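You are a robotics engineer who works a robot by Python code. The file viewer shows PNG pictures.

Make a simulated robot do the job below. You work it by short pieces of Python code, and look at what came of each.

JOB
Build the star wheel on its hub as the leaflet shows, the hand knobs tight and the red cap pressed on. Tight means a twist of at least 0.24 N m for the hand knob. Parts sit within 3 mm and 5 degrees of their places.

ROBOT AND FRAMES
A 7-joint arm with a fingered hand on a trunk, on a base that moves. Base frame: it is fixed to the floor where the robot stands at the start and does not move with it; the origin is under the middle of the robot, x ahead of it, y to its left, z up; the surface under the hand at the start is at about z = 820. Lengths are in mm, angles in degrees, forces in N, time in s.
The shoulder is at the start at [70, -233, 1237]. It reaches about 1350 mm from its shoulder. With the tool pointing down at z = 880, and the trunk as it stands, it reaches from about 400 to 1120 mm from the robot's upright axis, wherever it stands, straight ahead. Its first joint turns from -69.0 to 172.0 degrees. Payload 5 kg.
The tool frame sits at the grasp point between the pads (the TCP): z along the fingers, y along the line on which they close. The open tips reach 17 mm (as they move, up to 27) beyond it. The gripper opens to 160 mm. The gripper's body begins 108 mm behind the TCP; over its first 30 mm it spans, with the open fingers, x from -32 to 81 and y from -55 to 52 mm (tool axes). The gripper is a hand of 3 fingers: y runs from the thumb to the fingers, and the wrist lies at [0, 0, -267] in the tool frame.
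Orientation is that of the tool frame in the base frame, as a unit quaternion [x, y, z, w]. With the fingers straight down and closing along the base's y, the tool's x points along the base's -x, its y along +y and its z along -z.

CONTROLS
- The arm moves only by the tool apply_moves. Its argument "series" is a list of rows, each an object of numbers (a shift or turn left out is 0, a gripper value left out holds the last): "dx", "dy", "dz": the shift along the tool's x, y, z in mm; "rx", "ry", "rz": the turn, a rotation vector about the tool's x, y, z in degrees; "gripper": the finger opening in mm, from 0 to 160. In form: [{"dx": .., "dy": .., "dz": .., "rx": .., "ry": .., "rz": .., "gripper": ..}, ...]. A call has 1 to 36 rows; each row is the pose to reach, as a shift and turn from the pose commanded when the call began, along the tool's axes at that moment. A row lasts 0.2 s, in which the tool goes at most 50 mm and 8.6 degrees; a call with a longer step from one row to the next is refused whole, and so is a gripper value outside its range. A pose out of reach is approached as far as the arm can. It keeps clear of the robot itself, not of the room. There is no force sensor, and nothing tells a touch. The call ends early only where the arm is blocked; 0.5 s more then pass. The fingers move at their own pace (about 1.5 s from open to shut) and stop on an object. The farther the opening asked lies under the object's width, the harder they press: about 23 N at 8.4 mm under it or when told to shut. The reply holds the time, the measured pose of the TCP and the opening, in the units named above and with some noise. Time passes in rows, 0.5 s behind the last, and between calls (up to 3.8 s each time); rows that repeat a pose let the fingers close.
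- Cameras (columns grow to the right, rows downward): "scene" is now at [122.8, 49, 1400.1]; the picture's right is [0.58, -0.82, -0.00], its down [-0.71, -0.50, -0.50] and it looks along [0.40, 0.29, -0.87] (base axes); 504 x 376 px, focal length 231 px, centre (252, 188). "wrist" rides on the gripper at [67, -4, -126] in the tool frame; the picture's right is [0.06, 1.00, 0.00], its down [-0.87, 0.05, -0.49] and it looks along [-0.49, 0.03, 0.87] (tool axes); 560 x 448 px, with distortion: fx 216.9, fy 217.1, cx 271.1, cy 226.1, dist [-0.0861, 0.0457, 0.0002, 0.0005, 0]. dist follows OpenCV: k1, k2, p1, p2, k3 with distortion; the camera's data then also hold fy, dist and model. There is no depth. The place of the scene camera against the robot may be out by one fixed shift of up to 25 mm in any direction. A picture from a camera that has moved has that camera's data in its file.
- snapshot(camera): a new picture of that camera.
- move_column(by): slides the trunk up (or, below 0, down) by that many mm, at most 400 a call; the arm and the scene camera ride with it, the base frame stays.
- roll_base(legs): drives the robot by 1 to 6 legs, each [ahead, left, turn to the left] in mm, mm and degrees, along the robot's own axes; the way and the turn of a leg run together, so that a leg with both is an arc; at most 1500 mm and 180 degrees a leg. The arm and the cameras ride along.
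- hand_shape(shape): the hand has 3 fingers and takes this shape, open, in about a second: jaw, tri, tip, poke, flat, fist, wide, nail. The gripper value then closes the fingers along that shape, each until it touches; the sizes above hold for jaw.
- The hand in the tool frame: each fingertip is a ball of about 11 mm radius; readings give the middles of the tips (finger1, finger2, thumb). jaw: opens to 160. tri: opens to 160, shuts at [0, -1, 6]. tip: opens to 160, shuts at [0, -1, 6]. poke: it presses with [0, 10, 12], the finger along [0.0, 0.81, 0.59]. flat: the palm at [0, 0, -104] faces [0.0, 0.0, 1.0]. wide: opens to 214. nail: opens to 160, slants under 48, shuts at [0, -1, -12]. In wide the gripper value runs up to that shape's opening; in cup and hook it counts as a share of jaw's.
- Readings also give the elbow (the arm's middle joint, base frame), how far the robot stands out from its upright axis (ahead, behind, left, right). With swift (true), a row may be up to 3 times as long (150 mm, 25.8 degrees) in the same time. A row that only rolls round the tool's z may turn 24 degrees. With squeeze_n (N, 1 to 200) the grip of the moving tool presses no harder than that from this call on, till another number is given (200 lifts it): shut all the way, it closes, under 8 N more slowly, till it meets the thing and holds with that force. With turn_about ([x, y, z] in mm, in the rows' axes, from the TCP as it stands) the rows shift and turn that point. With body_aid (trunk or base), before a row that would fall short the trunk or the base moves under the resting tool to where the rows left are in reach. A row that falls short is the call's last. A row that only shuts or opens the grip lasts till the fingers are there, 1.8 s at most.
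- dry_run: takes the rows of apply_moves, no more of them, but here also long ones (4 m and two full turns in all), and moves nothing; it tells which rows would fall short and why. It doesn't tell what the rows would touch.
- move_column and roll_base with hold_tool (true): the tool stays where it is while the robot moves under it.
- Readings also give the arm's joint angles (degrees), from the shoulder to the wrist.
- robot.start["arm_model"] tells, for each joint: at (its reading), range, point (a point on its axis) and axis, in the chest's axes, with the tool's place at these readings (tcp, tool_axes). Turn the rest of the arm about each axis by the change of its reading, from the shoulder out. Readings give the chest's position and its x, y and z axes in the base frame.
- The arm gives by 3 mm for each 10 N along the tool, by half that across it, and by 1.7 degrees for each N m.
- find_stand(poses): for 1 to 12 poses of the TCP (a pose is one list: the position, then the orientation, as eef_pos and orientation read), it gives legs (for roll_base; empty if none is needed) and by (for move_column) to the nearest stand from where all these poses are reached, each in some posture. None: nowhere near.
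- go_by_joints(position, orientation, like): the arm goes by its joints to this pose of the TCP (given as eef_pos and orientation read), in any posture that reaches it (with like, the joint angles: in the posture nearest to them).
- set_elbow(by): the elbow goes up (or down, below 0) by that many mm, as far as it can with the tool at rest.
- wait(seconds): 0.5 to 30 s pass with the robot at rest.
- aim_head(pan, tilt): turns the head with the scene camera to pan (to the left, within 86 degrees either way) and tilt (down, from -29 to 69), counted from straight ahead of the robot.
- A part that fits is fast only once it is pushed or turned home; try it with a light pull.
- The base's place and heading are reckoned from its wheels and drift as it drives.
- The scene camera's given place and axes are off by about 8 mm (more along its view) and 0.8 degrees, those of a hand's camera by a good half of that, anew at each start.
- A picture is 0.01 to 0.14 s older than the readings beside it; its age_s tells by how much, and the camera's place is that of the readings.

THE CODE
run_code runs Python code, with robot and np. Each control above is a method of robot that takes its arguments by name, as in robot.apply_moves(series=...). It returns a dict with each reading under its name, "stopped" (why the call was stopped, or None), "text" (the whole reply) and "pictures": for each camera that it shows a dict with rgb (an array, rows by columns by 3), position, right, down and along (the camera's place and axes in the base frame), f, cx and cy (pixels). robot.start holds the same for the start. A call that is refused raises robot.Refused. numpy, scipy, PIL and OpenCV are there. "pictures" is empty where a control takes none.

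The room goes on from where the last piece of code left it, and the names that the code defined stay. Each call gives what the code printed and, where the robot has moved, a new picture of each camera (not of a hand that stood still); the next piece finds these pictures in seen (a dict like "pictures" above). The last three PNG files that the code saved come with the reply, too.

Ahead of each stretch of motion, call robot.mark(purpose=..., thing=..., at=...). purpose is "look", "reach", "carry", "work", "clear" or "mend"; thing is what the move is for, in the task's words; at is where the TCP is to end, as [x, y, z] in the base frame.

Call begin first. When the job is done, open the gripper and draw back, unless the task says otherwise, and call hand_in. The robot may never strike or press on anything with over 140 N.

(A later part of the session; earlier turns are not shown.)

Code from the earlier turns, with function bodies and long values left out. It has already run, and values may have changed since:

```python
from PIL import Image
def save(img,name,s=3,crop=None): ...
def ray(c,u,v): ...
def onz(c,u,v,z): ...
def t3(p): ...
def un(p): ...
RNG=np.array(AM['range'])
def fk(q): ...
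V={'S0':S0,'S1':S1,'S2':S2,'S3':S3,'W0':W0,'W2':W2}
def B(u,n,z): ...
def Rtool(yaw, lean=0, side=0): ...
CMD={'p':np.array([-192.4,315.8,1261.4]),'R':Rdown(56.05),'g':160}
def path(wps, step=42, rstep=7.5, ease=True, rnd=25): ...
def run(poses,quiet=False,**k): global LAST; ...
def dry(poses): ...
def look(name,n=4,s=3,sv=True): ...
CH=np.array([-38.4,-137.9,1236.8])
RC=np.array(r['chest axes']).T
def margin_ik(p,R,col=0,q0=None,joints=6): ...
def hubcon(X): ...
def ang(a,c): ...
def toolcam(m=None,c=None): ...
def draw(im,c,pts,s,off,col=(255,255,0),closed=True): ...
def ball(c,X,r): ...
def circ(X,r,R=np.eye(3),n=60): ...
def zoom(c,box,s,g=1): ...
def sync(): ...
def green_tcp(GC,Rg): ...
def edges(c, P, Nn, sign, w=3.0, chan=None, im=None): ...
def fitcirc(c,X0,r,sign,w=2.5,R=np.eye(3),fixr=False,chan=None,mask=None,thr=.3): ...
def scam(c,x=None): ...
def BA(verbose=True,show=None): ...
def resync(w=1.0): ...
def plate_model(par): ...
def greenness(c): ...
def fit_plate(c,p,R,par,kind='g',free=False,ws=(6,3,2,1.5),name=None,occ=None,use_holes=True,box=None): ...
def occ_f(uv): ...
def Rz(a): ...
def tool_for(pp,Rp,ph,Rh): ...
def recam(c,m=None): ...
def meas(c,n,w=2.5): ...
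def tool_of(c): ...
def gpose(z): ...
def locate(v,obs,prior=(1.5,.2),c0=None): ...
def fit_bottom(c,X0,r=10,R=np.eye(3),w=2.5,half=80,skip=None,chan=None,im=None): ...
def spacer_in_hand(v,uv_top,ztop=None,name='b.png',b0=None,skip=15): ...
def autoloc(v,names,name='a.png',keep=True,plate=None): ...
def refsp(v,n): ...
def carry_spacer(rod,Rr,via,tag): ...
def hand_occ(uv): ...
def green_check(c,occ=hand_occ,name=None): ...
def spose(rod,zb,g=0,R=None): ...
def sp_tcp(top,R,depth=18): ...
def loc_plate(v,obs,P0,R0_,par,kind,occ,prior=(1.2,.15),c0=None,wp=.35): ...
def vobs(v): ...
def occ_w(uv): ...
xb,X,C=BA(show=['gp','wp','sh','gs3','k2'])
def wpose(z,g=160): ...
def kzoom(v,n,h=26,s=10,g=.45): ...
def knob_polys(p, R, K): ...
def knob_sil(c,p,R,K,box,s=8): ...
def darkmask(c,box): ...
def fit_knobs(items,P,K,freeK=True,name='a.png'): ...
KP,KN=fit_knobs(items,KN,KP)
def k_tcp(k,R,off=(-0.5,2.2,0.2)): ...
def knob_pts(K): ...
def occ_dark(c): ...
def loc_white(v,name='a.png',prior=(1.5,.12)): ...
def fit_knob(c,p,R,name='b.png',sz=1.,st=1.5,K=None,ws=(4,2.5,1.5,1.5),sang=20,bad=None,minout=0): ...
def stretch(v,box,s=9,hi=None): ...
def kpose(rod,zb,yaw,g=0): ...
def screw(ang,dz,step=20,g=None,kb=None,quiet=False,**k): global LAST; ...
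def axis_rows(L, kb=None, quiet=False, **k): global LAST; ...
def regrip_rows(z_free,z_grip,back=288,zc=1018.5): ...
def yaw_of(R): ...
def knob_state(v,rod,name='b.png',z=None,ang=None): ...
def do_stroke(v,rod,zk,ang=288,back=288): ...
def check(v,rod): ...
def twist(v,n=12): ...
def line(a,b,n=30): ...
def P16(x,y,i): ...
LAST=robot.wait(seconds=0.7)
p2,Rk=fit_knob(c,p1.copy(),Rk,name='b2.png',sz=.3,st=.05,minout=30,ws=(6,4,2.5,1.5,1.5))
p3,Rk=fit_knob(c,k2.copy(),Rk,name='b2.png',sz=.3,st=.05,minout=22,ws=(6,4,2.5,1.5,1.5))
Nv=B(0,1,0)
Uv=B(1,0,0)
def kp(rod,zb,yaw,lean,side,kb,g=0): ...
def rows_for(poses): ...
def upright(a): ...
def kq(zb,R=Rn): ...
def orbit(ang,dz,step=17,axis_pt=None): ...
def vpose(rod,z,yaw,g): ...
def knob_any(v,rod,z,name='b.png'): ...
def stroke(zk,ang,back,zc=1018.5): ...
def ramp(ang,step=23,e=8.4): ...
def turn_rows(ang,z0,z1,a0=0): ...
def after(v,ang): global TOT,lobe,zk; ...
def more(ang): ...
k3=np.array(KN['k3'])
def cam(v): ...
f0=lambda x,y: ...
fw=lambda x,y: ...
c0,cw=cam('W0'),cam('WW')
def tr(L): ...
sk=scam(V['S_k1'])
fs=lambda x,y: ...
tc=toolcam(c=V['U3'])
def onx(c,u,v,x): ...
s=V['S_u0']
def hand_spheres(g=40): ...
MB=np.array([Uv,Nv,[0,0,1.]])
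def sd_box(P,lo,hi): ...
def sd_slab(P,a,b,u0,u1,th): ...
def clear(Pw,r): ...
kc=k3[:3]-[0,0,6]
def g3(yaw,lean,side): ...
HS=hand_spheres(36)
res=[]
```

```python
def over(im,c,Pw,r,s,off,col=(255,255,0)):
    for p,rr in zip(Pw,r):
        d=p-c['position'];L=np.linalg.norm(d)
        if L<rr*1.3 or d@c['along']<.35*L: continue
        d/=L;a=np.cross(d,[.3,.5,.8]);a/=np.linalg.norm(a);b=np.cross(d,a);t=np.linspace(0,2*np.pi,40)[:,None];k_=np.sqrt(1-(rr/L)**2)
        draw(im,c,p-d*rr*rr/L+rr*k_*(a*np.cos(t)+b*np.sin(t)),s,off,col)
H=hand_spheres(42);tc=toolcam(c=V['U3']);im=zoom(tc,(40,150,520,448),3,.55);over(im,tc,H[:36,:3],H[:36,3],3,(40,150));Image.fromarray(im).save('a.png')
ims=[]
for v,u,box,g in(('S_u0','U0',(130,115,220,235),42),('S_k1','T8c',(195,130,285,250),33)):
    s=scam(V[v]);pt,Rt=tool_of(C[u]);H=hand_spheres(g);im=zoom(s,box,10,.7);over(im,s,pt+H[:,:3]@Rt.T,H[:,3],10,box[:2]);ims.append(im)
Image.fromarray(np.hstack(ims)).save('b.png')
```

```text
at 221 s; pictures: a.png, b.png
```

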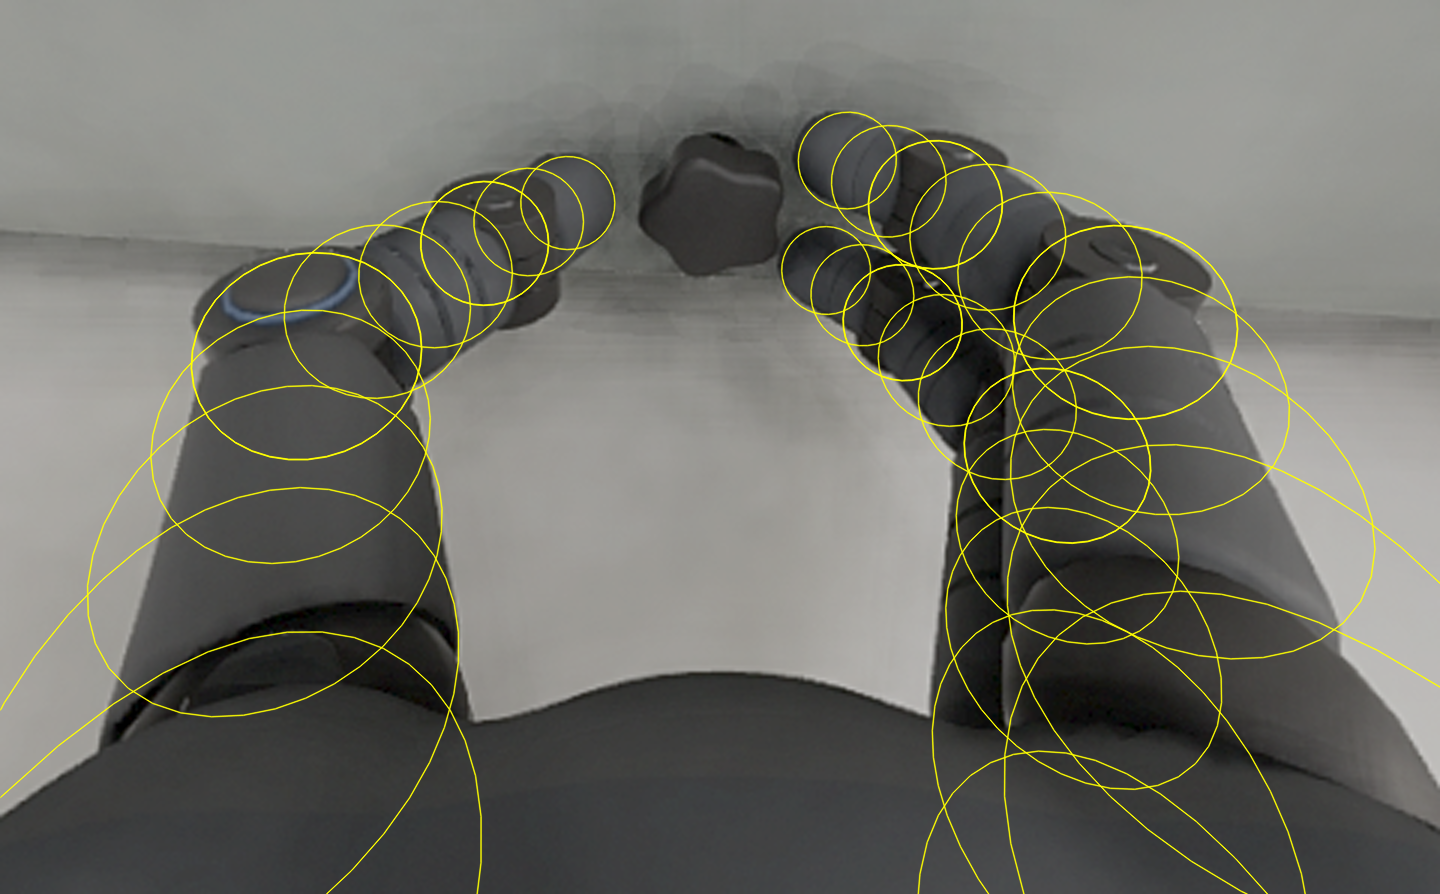

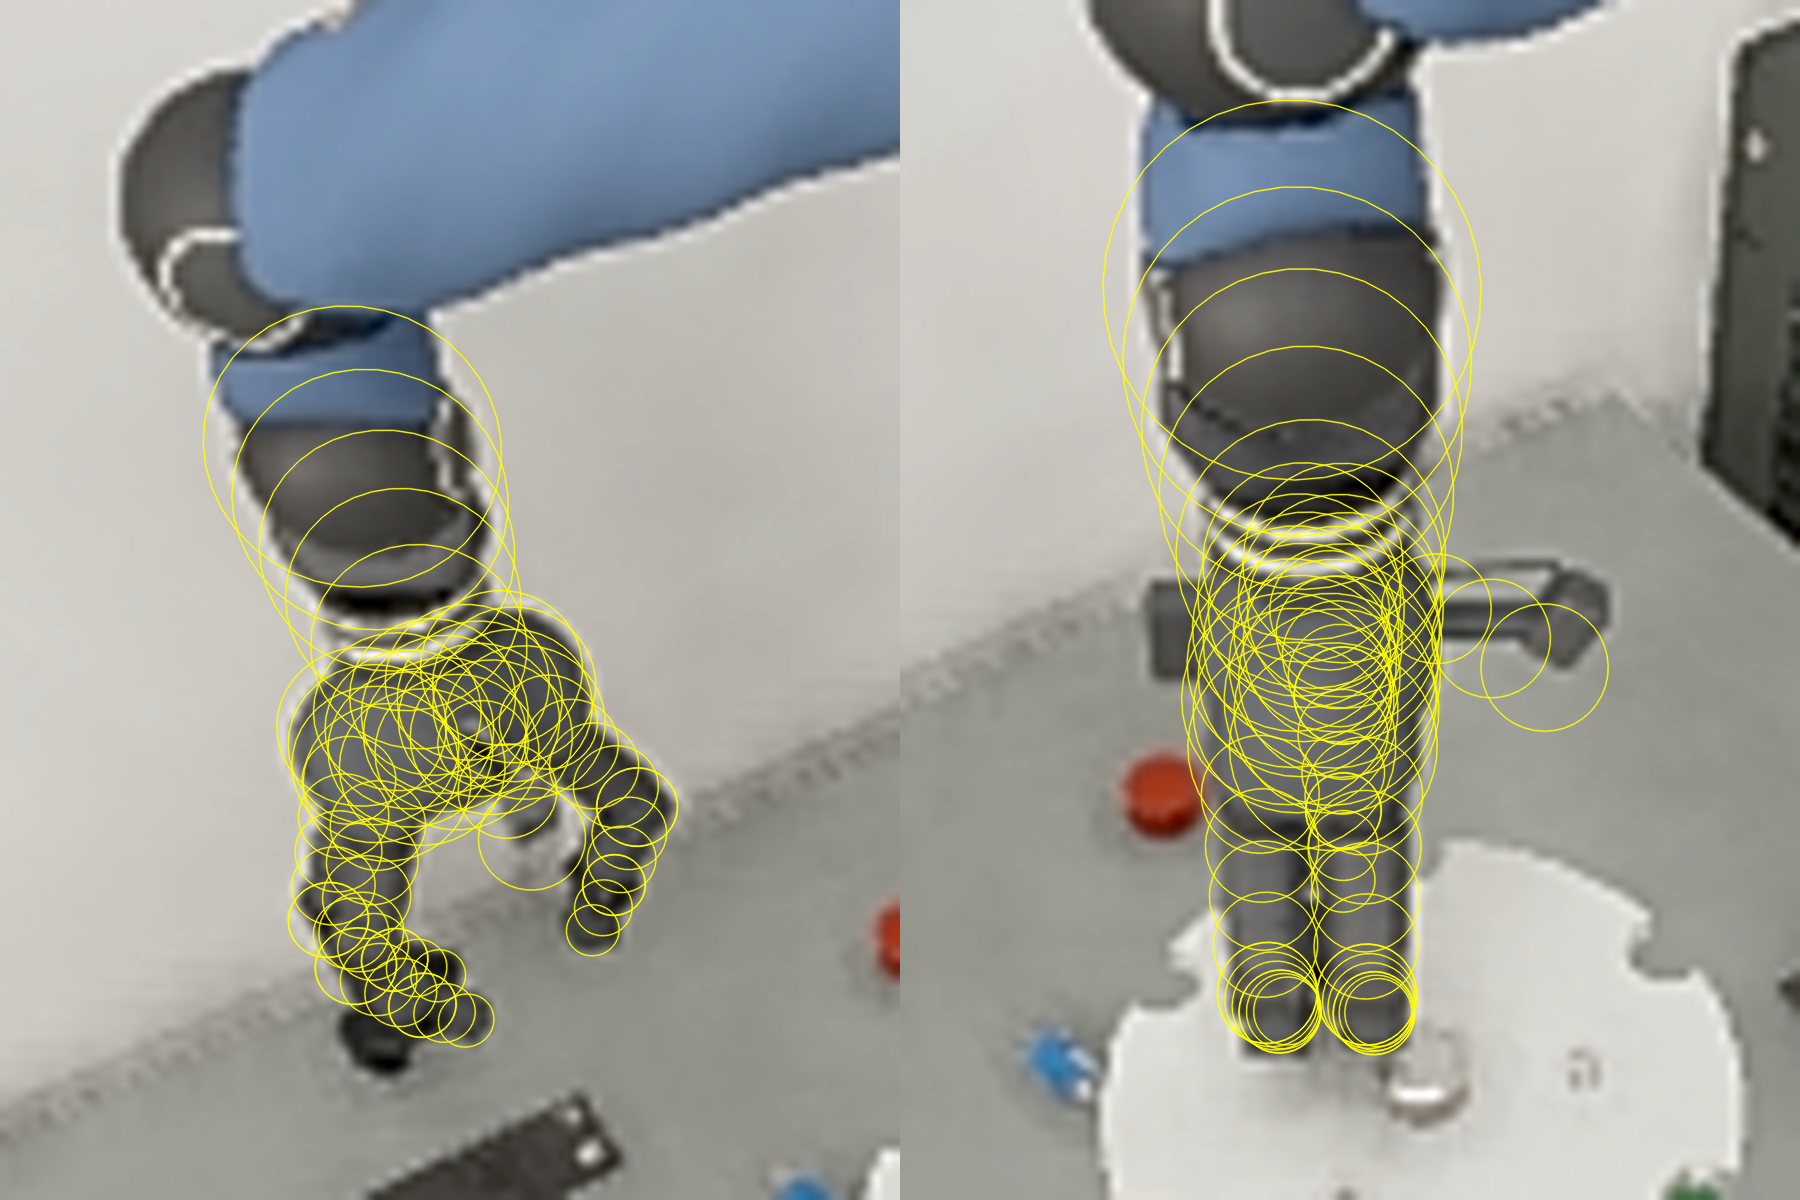

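```python
def hand_spheres(g=40):
    S=[];dy=(g-42)/2
    def cap(a,b,r0,r1,n=5):
        for t in np.linspace(0,1,n): S.append([*(np.array(a)*(1-t)+np.array(b)*t),r0*(1-t)+r1*t])
    for x,s in((0,-1),(15,1),(-15,1)):
        rr=1.1 if x==0 else 1
        a,b,c_,d=(x,s*(32+dy),6),(x,s*(46+dy*.9),-14),(x,s*(63.5+dy*.55),-51),(x,s*37,-115)
        cap(a,b,11,13,3);cap(b,c_,12.5,14*rr,4);cap(c_,d,13*rr,15*rr,5)
    for y in(-27,-14,0,14,27):
        for z in(-128,-142): S.append([-4,y,z,29]);S.append([4,y,z,29])
    cap((70,-4,-135),(35,-4,-145),15,10,3);cap((-36,-8,-150),(-36,8,-150),14,14,2);cap((0,0,-175),(0,0,-230),32,40,3);cap((0,0,-250),(0,0,-290),42,42,3)
    return np.array(S,float)
HS=hand_spheres(37)
res=[]
for yaw in range(-180,180,3):
    for lean in range(-20,21,2):
        for side in range(-24,25,2):
            p,R=g3(yaw,lean,side)
            if R[:,2]@Uv>-.05: continue
            d=clear(p+HS[:,:3]@R.T,HS[:,3]);d.pop('table');wl=d.pop('wall');m=min(d.values())
            tz=(np.array([[15,22,6],[-15,22,6],[0,-22.5,4]])@R.T)[:,2]
            res.append((np.degrees(np.arccos(-R[2,2])),m,wl,yaw,lean,side,np.ptp(tz),min(d,key=d.get)))
for gap in (0,10):
  print('wall gap',gap)
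  for t in (8,10,12,14,16,18,20):
    for sg in (1,-1):
        L=[r for r in res if r[6]<=t+.3 and r[5]*sg>=0];r=max(L,key=lambda r:min(r[1],r[2]+gap));print('  dz',t,[round(float(x),1) for x in r[:7]],r[7],end='   |')
    print()
```

```text
wall gap 0
  dz 8 [16.0, -5.1, -4.0, 114.0, -16.0, 0.0, 8.3] board   |  dz 8 [12.2, 2.4, 2.3, 24.0, 2.0, -12.0, 7.8] stand   |
  dz 10 [20.0, -3.2, -4.5, 117.0, -20.0, 0.0, 10.3] board   |  dz 10 [14.5, 4.2, 4.5, 30.0, 4.0, -14.0, 9.8] stand   |
  dz 12 [12.6, -3.9, -1.3, -165.0, -4.0, 12.0, 12.2] board   |  dz 12 [18.0, 7.4, 9.5, 54.0, 0.0, -18.0, 11.8] stand   |
  dz 14 [15.2, 1.9, 0.8, -168.0, -6.0, 14.0, 14.2] board   |  dz 14 [20.1, 10.5, 12.4, 57.0, -2.0, -20.0, 13.9] stand   |
  dz 16 [16.5, 4.1, 5.3, -165.0, -4.0, 16.0, 15.2] board   |  dz 16 [24.0, 14.0, 17.0, 48.0, 0.0, -24.0, 16.3] stand   |
  dz 18 [20.4, 8.9, 9.1, -165.0, -4.0, 20.0, 18.1] board   |  dz 18 [24.3, 15.4, 17.3, 57.0, -4.0, -24.0, 17.3] board   |
  dz 20 [22.3, 10.8, 10.8, -165.0, -4.0, 22.0, 19.5] board   |  dz 20 [24.3, 15.4, 17.3, 57.0, -4.0, -24.0, 17.3] board   |
wall gap 10
  dz 8 [8.9, -2.1, -11.8, -174.0, -8.0, 4.0, 7.1] board   |  dz 8 [14.1, 4.2, -5.0, 27.0, 10.0, -10.0, 8.3] board   |
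  dz 10 [10.0, -0.4, -10.2, -174.0, -8.0, 6.0, 8.7] board   |  dz 10 [14.5, 7.6, -0.9, 18.0, 4.0, -14.0, 9.8] board   |
  dz 12 [14.1, 4.1, -7.1, -171.0, -10.0, 10.0, 12.2] board   |  dz 12 [17.1, 10.3, -0.3, 21.0, 6.0, -16.0, 11.9] stand   |
  dz 14 [15.2, 5.4, -5.3, -162.0, -6.0, 14.0, 14.2] board   |  dz 14 [18.9, 11.4, 2.1, 24.0, 6.0, -18.0, 13.4] stand   |
  dz 16 [17.8, 9.5, 0.7, -168.0, -8.0, 16.0, 16.1] board   |  dz 16 [24.0, 15.8, 7.4, 57.0, 0.0, -24.0, 16.3] stand   |
  dz 18 [19.6, 13.0, 2.4, -168.0, -8.0, 18.0, 17.6] board   |  dz 18 [25.2, 17.1, 7.3, 36.0, 8.0, -24.0, 18.2] stand   |
  dz 20 [22.8, 16.6, 7.2, -162.0, -6.0, 22.0, 20.0] board   |  dz 20 [25.2, 17.1, 7.3, 36.0, 8.0, -24.0, 18.2] stand   |
at 221 s; pictures: none, as the robot has not moved
```

```python
def g3(yaw,lean,side,k=None,up=0):
    k=k3[:3] if k is None else k;R=Rtool(yaw,lean,side);mid=R@np.array([0,-.25,5.])   # midpoint of thumb and finger centres when closed
    h=R[:,1].copy();h[2]=0;h/=np.linalg.norm(h)
    return k-3.0*h+[0,0,-2.8+up]-mid,R
def arm_spheres(q,col):
    t,Rq,pts=fk(q);W=[RC@p_+CH+[0,0,col] for p_ in pts];S=[[*W[4],46],[*(W[4]+W[5])/2,42]]
    for x in np.linspace(0,1,10): S.append([*(W[4]*(1-x)+W[3]*x),46+x*22])
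    for x in np.linspace(0,1,8): S.append([*(W[3]*(1-x)+W[1]*x),70])
    return np.array(S)
HS=hand_spheres(35)
for side in(-14,-16,-18):
    L=[]
    for yaw in range(15,90,3):
        for lean in range(-8,9,1):
            p,R=g3(yaw,lean,side);d=clear(p+HS[:,:3]@R.T,HS[:,3]);tb=d.pop('table');L.append((round(min(d.values()),1),yaw,lean,{a:round(b,1) for a,b in d.items() if b<25},round(tb,1)))
    L.sort(key=lambda x:-x[0]);print(side);[print('  ',x) for x in L[:40:8]]
p,R=g3(54,-1,-17)
for col in(200,150,100,50,0):
    q,m,e,el=margin_ik(p,R,col,np.array([85,17,-113,74,-61,-4,56.]));A=arm_spheres(q,col);print(col,q.round(0),round(m,1),round(e,2),{a:round(b) for a,b in clear(A[:,:3],A[:,3]).items() if b<120})
dry([(CMD['p']+[0,0,60],CMD['R'],35),(B(100,620,1100),Rtool(40,0,-8),35),(p-60*R[:,2],R,35),(p,R,35)])
```

```text
-14
   (5.5, 84, -7, {'wall': 5.5, 'board': 5.6, 'stand': 5.6}, 3.2)
   (4.3, 27, 3, {'wall': 4.3, 'board': 5.8, 'stand': 4.8}, 3.1)
   (4.1, 78, -6, {'wall': 6.9, 'board': 4.4, 'stand': 4.1}, 3.2)
   (3.8, 60, -1, {'wall': 7.3, 'board': 3.8, 'stand': 4.0}, 3.1)
   (3.4, 39, 4, {'wall': 9.0, 'board': 10.1, 'stand': 3.4}, 3.1)
-16
   (6.7, 36, 6, {'wall': 6.7, 'board': 16.3, 'stand': 7.0}, 2.2)
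   (6.2, 33, 5, {'wall': 6.2, 'board': 13.4, 'stand': 7.0}, 2.2)
   (6.0, 63, -3, {'wall': 9.6, 'board': 6.3, 'stand': 6.0}, 2.2)
   (5.8, 66, -4, {'wall': 9.5, 'board': 6.3, 'stand': 5.8}, 2.2)
   (5.6, 36, 3, {'wall': 10.0, 'board': 9.5, 'stand': 5.6}, 2.2)
-18
   (9.0, 60, -3, {'wall': 11.9, 'board': 9.9, 'stand': 9.0}, 1.2)
   (8.6, 63, -5, {'wall': 14.1, 'board': 8.6, 'stand': 8.7}, 1.3)
   (8.2, 33, 3, {'wall': 9.4, 'board': 11.5, 'stand': 8.2}, 1.2)
   (8.0, 54, -1, {'wall': 12.1, 'board': 10.5, 'stand': 8.0}, 1.2)
   (7.7, 45, 3, {'wall': 9.4, 'board': 14.7, 'stand': 7.7}, 1.2)
200 [  79.   -9. -105.   49.  -57.    7.   62.] 14.1 0.0 {'wall': 31, 'board': 73}
150 [  83.   -8. -107.   54.  -57.   10.   67.] 15.2 0.0 {'wall': 33, 'board': 73}
100 [  88.   -7. -108.   58.  -57.   13.   71.] 16.0 0.0 {'wall': 36, 'board': 73}
50 [  92.   -6. -109.   61.  -57.   16.   74.] 16.5 0.0 {'wall': 38, 'board': 74}
0 [  97.   -6. -110.   63.  -57.   19.   77.] 16.8 0.0 {'wall': 41, 'board': 75}
every row is in reach
fingertips at the last pose, as now bent (base frame): [[149.0, 759.0, 852.0], [166.0, 784.0, 853.0], [199.0, 742.0, 839.0]]
at 221 s; pictures: scene, wrist
```

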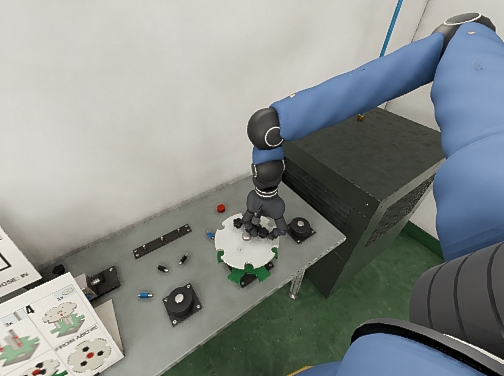

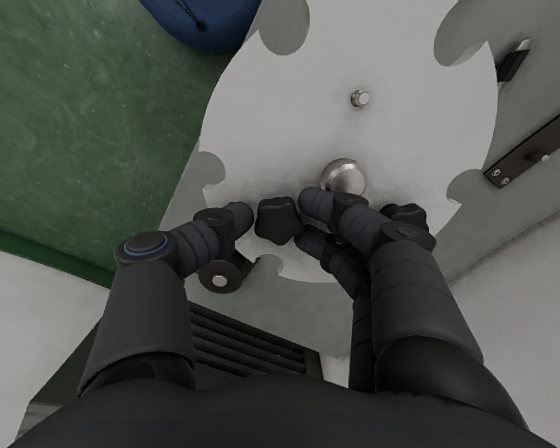

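```python
def path_clear(P,q=None,col=205,skip=('table',),show=True):
    q=np.array(LAST['joint angles'],float) if q is None else q
    for i,(p,R,g) in enumerate(P):
        H=hand_spheres(max(g,25));d=clear(p+H[:,:3]@R.T,H[:,3]);q,m,e,el=margin_ik(p,R,col,q);A=arm_spheres(q,col);da=clear(A[:,:3],A[:,3])
        if show: print(i,un(p).round(0),round(yaw_of(R)),{a:round(b,1) for a,b in d.items() if b<40},'arm',{a:round(b) for a,b in da.items() if b<80},round(m))
pg,R3=g3(54,0,-16.5);hov=pg-55*R3[:,2]+14*Uv-8*Nv
p0=CMD['p']
w=[(p0+[0,0,14],None,36,10),(p0+[-2,8,46],Rtool(0),38,25),(B(250,520,1068),Rtool(25,0,-4),38),(B(-40,680,1010),Rtool(52,0,-14),36),(hov+45*Uv+[0,0,30]-10*Nv,R3,36),(hov,R3,36,22)]
P=path(w,step=46);print(len(P));path_clear(P+[(pg-x*R3[:,2],R3,35) for x in(35,20,10,0)]);dry(P)
```

```text
22
0 [ 381.  343. 1013.] -3 {'wheel': -14.7} arm {} 8
1 [ 381.  343. 1024.] -3 {'wheel': -4.2} arm {} 7
2 [ 376.  347. 1047.] -1 {'wheel': 19.4} arm {} 7
3 [ 357.  374. 1056.] 4 {'wheel': 28.1} arm {} 9
4 [ 330.  410. 1059.] 9 {'wheel': 30.5} arm {} 13
5 [ 304.  446. 1062.] 14 {'wheel': 32.9} arm {} 17
6 [ 278.  482. 1065.] 19 {'wheel': 35.4} arm {} 21
7 [ 252.  518. 1068.] 25 {'wheel': 37.8} arm {} 22
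8 [ 214.  540. 1061.] 28 {'wheel': 36.2} arm {} 24
9 [ 175.  561. 1053.] 32 {} arm {} 25
10 [ 137.  583. 1045.] 36 {} arm {} 27
11 [  98.  604. 1038.] 39 {} arm {} 28
12 [  59.  625. 1030.] 43 {} arm {} 29
13 [  21.  646. 1022.] 46 {} arm {} 30
14 [ -18.  668. 1014.] 50 {} arm {} 30
15 [ -55.  685. 1000.] 52 {} arm {} 31
16 [-91. 697. 976.] 53 {} arm {'wall': 71} 31
17 [-127.  709.  952.] 53 {'wall': 37.6} arm {'wall': 59} 27
18 [-162.  720.  929.] 54 {'wall': 26.8, 'board': 29.3} arm {'wall': 47} 23
19 [-179.  724.  918.] 54 {'wall': 23.3, 'board': 12.8} arm {'wall': 44} 21
20 [-197.  728.  906.] 54 {'wall': 19.8, 'board': 3.8} arm {'wall': 40} 19
21 [-205.  730.  900.] 54 {'wall': 18.0, 'board': 3.2, 'stand': 40.0} arm {'wall': 38} 18
22 [-225.  738.  881.] 54 {'wall': 9.9, 'board': 5.1, 'stand': 17.0, 'table': 35.5} arm {'wall': 29} 15
23 [-229.  739.  866.] 54 {'wall': 9.6, 'board': 8.6, 'stand': 11.9, 'table': 21.1} arm {'wall': 28, 'board': 78} 14
24 [-232.  739.  857.] 54 {'wall': 9.4, 'board': 8.8, 'stand': 9.0, 'table': 11.5} arm {'wall': 28, 'board': 73} 14
25 [-235.  739.  847.] 54 {'wall': 9.2, 'board': 8.9, 'stand': 6.2, 'table': 1.9} arm {'wall': 27, 'board': 69} 13
every row is in reach
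fingertips at the last pose, as now bent (base frame): [[169.0, 736.0, 905.0], [186.0, 760.0, 905.0], [219.0, 718.0, 892.0]]
at 221 s; pictures: scene, wrist
```

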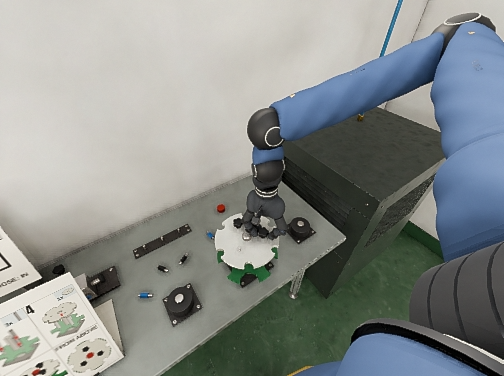

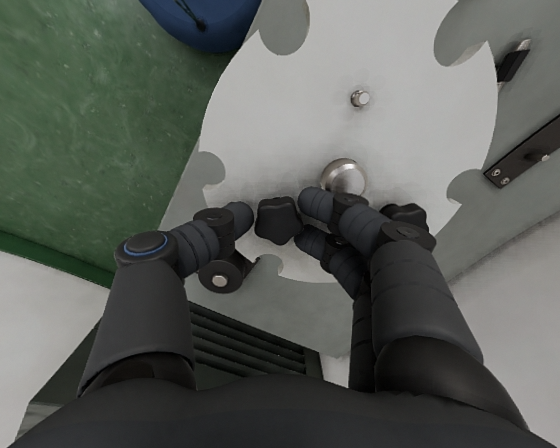

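```python
hov=pg+26*Uv+[0,0,21]-4*Nv
w=[(p0+[0,0,14],None,36,10),(p0+[-2,8,46],Rtool(0),38,25),(B(250,520,1066),Rtool(27,0,-5),38),(B(-30,690,975),Rtool(53,0,-15),36),(hov+60*Uv+[0,0,20]-10*Nv,R3,36),(hov,R3,36,22)]
P=path(w,step=46);print(len(P));path_clear(P[-9:]+[(pg+8*Uv+[0,0,16],R3,35),(pg,R3,35)],q=np.array([90,20,-113,80,-65,0,60.]))
txt=robot.dry_run(series=rows_for(P))['text'];print(txt)
mins=[min(v for a,v in clear(p+hand_spheres(g)[:,:3]@R.T,hand_spheres(g)[:,3]).items() if a!='table') for p,R,g in P[2:]];print(min(mins))
if 'every row' in txt and min(mins)>12:
    robot.mark(purpose='reach',thing='third hand knob',at=pg.round(1).tolist())
    run(P)
    c=look('Y0',n=8);c=recam(c);C['Y0']=c
    im=zoom(c,(160,60,560,380),4,.55)
    for a in knob_polys(k3[:3],Rz(k3[3]),KP): draw(im,c,a,4,(160,60),(0,160,255))
    for a,b in((B(-306,672,820.5),B(-301.5,779,820.5)),(B(-305,672,820.5),B(-305,672,900)),(B(-252,666.6,914),B(-253,710,1006)),(B(-252,666.6,914),B(-330,668,914)),(B(-400,799.5,820.5),B(-100,793.3,820.5))):
        draw(im,c,line(a,b),4,(160,60),(255,0,0),False)
    Image.fromarray(im).save('a.png')
```

```text
22
0 [ 18. 661. 991.] 49 {} arm {} 31
1 [-19. 684. 978.] 52 {} arm {} 31
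2 [-56. 698. 956.] 53 {} arm {'wall': 68} 31
3 [-92. 708. 930.] 54 {'wall': 37.2} arm {'wall': 57} 30
4 [-128.  719.  904.] 54 {'wall': 27.3} arm {'wall': 47} 26
5 [-158.  726.  885.] 54 {'wall': 20.2, 'board': 38.8, 'table': 39.9} arm {'wall': 39} 23
6 [-178.  730.  879.] 54 {'wall': 17.2, 'board': 25.7, 'table': 33.1} arm {'wall': 36} 21
7 [-199.  733.  872.] 54 {'wall': 14.2, 'board': 19.7, 'table': 26.2} arm {'wall': 33} 18
8 [-209.  735.  868.] 54 {'wall': 12.7, 'board': 16.3, 'stand': 31.9, 'table': 22.8} arm {'wall': 31} 17
9 [-227.  739.  863.] 54 {'wall': 9.1, 'board': 11.5, 'stand': 14.2, 'table': 17.9} arm {'wall': 28, 'board': 79} 14
10 [-235.  739.  847.] 54 {'wall': 9.2, 'board': 8.9, 'stand': 6.2, 'table': 1.9} arm {'wall': 27, 'board': 69} 13
every row is in reach
fingertips at the last pose, as now bent (base frame): [[169.0, 742.0, 873.0], [186.0, 767.0, 873.0], [219.0, 725.0, 860.0]]
12.704857907716018
t 226.3 stopped None pos [198.6 739.8 872.8] err [-0.85  2.02  4.52] rot err [ 0.32 -0.34 -0.21] grip 37.7 tips [[15.2, 28.6, 6.0], [-14.9, 28.4, 6.2], [0.6, -29.5, 4.7]] 
 q [85.6, -6.6, -115.1, 58.0, -50.7, 13.6, 72.7] elbow [419.1, 300.8, 1383.9] chest [-35.2, -133.7, 1441.2]
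at 226 s; pictures: scene, wrist, Y0.png, a.png
```

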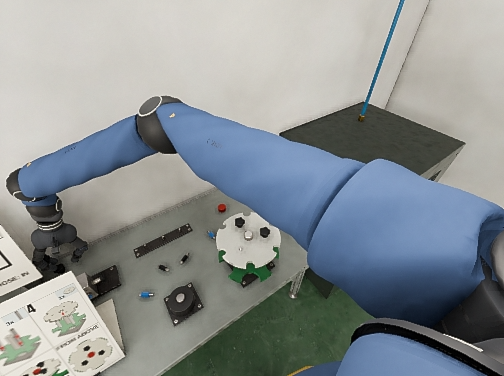

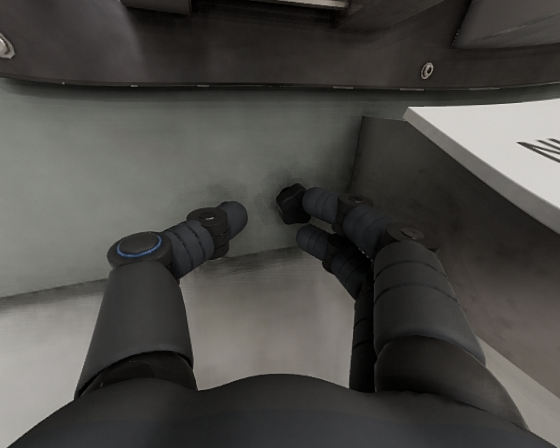

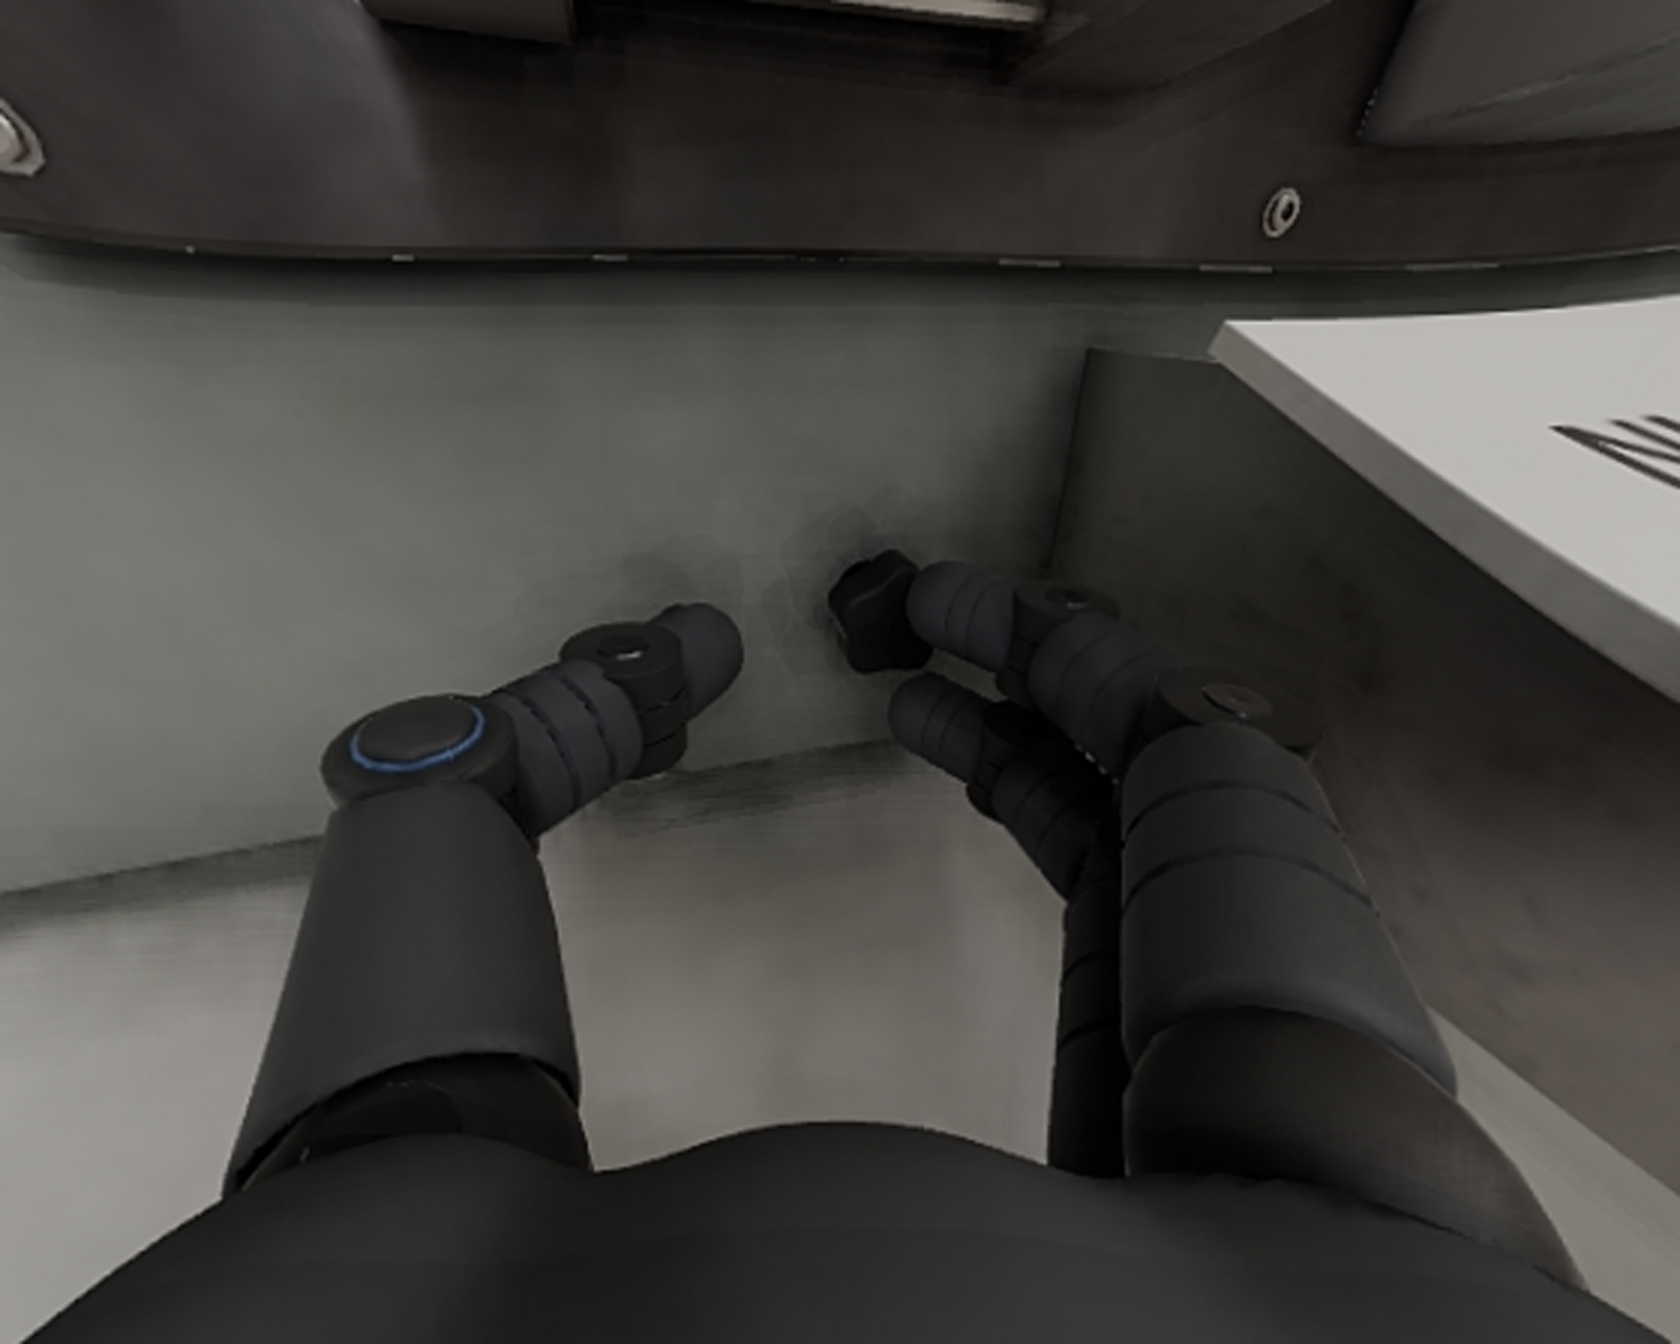

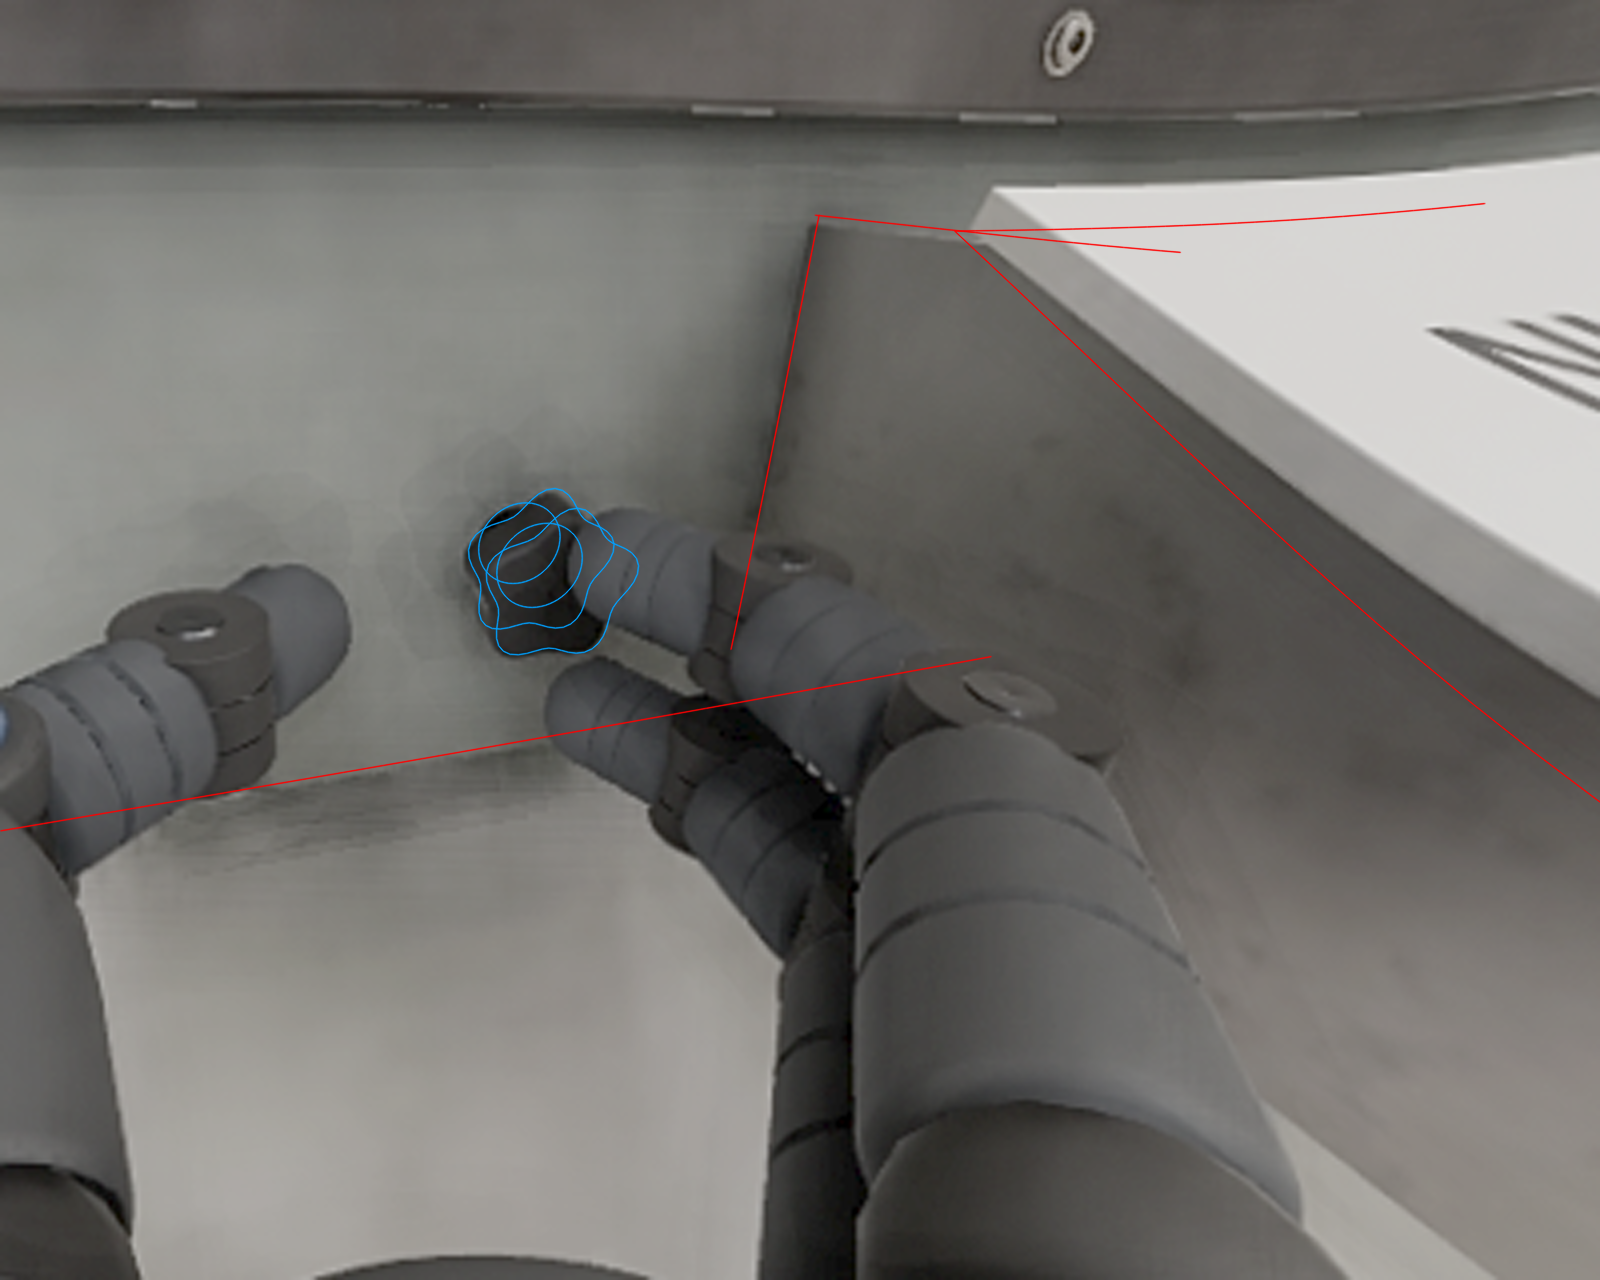

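```python
c=C['Y0'];pt,Rt=tool_of(c);print('tool-cmd',pt-CMD['p'])
for sz in(.2,3):
    p,Rk=fit_knob(c,k3[:3].copy(),Rz(k3[3]),name='b2.png',sz=sz,st=.05,minout=22,ws=(4,2.5,1.5,1.5));print(p,un(p),Rt.T@(p-pt))
print('k2 ref: U2, U3')
for v,k_ in(('U2',p2),('U3',p3)): fit_knob(C[v],np.r_[k_[:2],845.22],Rz(44.4),name=None,sz=3,st=.05,minout=22,ws=(4,2.5,1.5,1.5))
f4=lambda x,y:(160+(x+.5)/4-.5,60+(y+.5)/4-.5)
print('board corner',tr([(c0,f0(1030,398)),(sk,fs(175,517)),(c,f4(995,188))]),'stand',un(onz(c,*f4(812,226),820.5)),un(onz(c,*f4(760,500),820.5)))
print('edge',[un(onz(c,u/3,v/3,820.5)) for u,v in((50,884),(750,765),(880,742))])
```

```text
tool-cmd [0.19 0.24 2.99]
 knob n 57 [24, 24, 9] med 0.17 delta [ 1.12  0.24  0.02 -0.01  0.    1.97]
[176.96 757.3  845.24] [-238.36  740.14  845.24] [-2.08 21.2  33.31]
 knob n 56 [22, 24, 10] med 0.16 delta [ 1.11  0.18  0.06 -0.01 -0.    2.02]
[176.96 757.24 845.28] [-238.33  740.09  845.28] [-2.03 21.19 33.26]
k2 ref: U2, U3
 knob n 66 [33, 25, 8] med 0.15 delta [-0.04 -0.12  0.28 -0.    0.   -0.01]
 knob n 66 [35, 22, 9] med 0.21 delta [ 0.16  0.25 -1.26 -0.01  0.01 -0.68]
board corner (array([-249.6,  662.5,  919.6]), [0.6, 0.5, 0.4]) stand [-304.8  674.2  820.5] [-302.85  736.29  820.5 ]
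edge [array([ -1.05, 793.65, 820.5 ]), array([-197.62,  799.42,  820.5 ]), array([-245.09,  800.5 ,  820.5 ])]
at 226 s; pictures: b2.png
```

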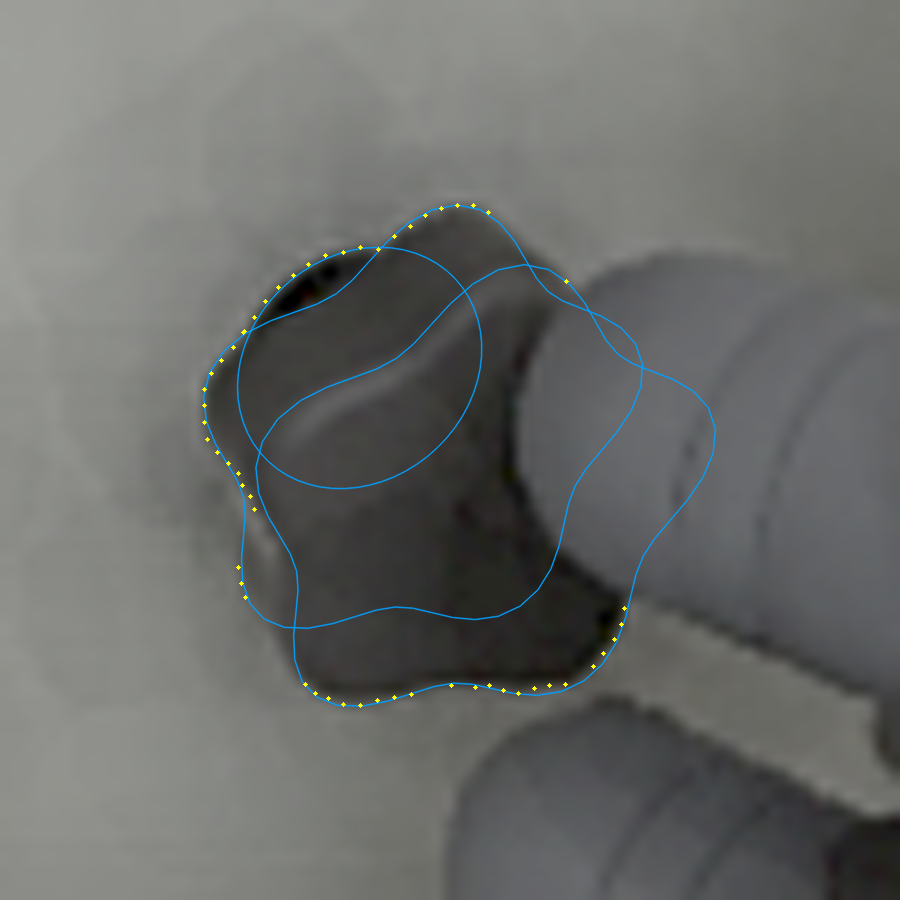

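```python
k3p=p.copy();Rk3=Rk.copy();lag=np.array([.1,.1,2.8])
pg,R3=g3(54,0,-16.5,k3p,up=.6)
H=hand_spheres(35)
for q_ in (pg,pg+8*Uv+[0,0,14]):
    Pq=(q_+H[:,:3]@R3.T)@MB.T;print((sd_slab(Pq,(662.5,919.6),(795,1191),-670,-249.5,6)-H[:,3]).min(),clear(q_+H[:,:3]@R3.T,H[:,3])['stand'])
P=path([(pg-lag+8*Uv+[0,0,14],R3,35,9),(pg-lag,R3,35,7)])
run(P)
c=look('Y1',n=8,sv=False);c=recam(c);C['Y1']=c;pt,Rt=tool_of(c);print('tool-cmd',pt-CMD['p'])
for sz in(.2,3):
    p,Rk=fit_knob(c,k3p.copy(),Rk3,name='b2.png',sz=sz,st=.05,minout=18,ws=(4,2.5,1.5,1.5));print(p,Rt.T@(p-pt),'want',R3.T@(k3p-pg))
    print([(pt+Rt@np.array(t)-p).round(1)@MB.T for t in LAST['fingertips']])
```

```text
11.007031339285817 7.059014797237296
13.855909754307575 15.061623647722627
t 227.8 stopped None pos [179.  754.5 849.4] err [-1.24 -0.19  4.25] rot err [ 0.32 -0.34 -0.21] grip 35.1 tips [[15.3, 28.2, 6.0], [-14.9, 28.4, 6.2], [0.6, -29.5, 4.7]] 
 q [83.3, -10.3, -115.9, 51.7, -50.4, 14.7, 71.1] elbow [380.1, 309.9, 1364.3] chest [-35.2, -133.8, 1441.7]
tool-cmd [-1.47  1.25  2.87]
 knob n 65 [31, 26, 8] med 0.22 delta [-1.45 -0.23 -1.01 -0.01  0.    0.42]
[175.51 757.01 844.28] [1.08 2.08 4.5 ] want [-0.    3.25  3.74]
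[array([-26.66, -11.94,   5.8 ]), array([-24.25,  18.22,   5.9 ]), array([30.14, -2.19, -9.1 ])]
 knob n 58 [24, 26, 8] med 0.23 delta [-1.41  0.15 -1.63 -0.01  0.01  0.36]
[175.55 757.39 843.65] [0.75 2.09 5.16] want [-0.    3.25  3.74]
[array([-26.46, -12.28,   6.4 ]), array([-24.04,  17.87,   6.5 ]), array([30.34, -2.53, -8.4 ])]
at 228 s; pictures: scene, wrist, b2.png
```

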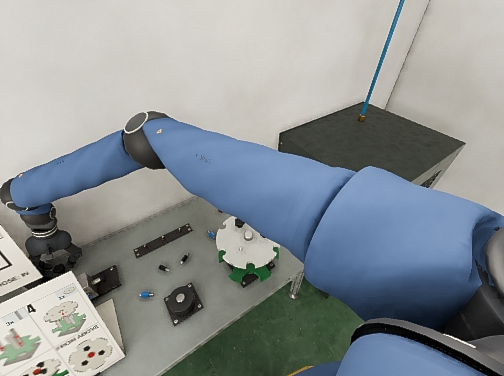

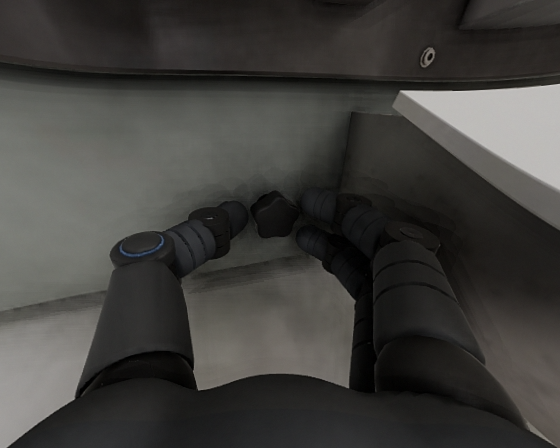

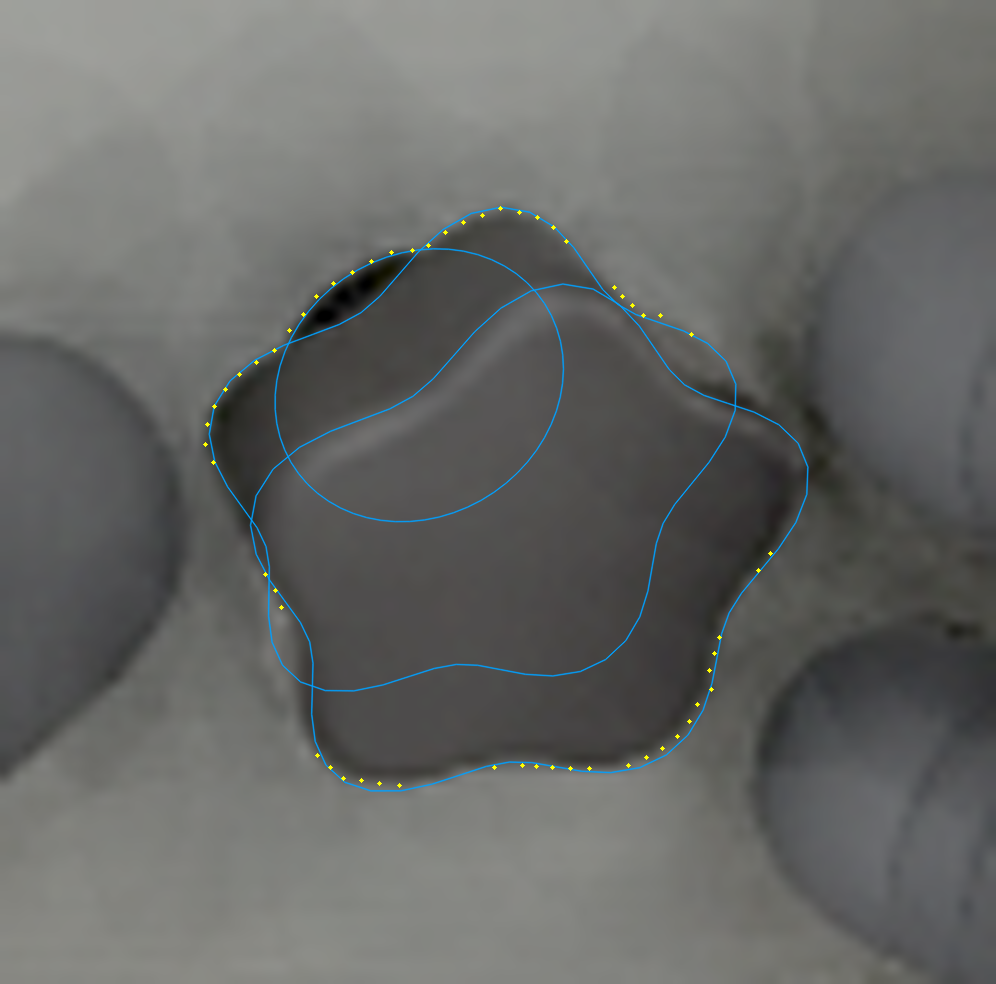

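```python
pn=CMD['p']+R3@np.array([.7,-1.0,0])+[0,0,-1.6]
run([(pn,R3,35),(pn,R3,0)])
c=look('Y2',n=8,sv=False);c=recam(c);C['Y2']=c;pt,Rt=tool_of(c);print('tool-cmd',pt-CMD['p'])
p0_,R0k=fit_knob(C['Y1'],p.copy(),Rk,name=None,sz=.3,st=4,minout=18,ws=(2.5,1.5,1.5))
p_,Rk_=fit_knob(c,p.copy(),Rk,name='b2.png',sz=1,st=5,minout=26,ws=(5,4,2.5,1.5,1.5));print(p_,Rt.T@(p_-pt),R0k[:,2],Rk_[:,2])
Image.fromarray(np.hstack([stretch(v,(235,175,325,255),10,hi=60) for v in('Y1','Y2')])).save('a.png')
```

```text
t 229.2 stopped None pos [178.6 755.5 848.5] err [-2.    1.94  5.24] rot err [ 0.42 -0.29 -0.22] grip 26.7 tips [[14.9, 23.4, 6.3], [-15.1, 23.6, 6.1], [-0.1, -23.9, 3.9]] 
 q [83.1, -10.3, -115.9, 51.7, -50.3, 14.6, 71.0] elbow [381.1, 310.3, 1361.5] chest [-35.2, -133.8, 1441.7]
tool-cmd [-0.66  0.89  2.88]
 knob n 60 [25, 26, 9] med 0.19 delta [ 0.2   0.22 -0.   -0.62  2.1   0.74]
 knob n 33 [13, 12, 8] med 0.09 delta [ 0.62  0.32  0.37 -0.19  0.08 -2.24]
[176.17 757.72 844.02] [-0.4   4.17  3.45] [0.03 0.02 1.  ] [0. 0. 1.]
at 229 s; pictures: scene, wrist, b2.png, a.png
```

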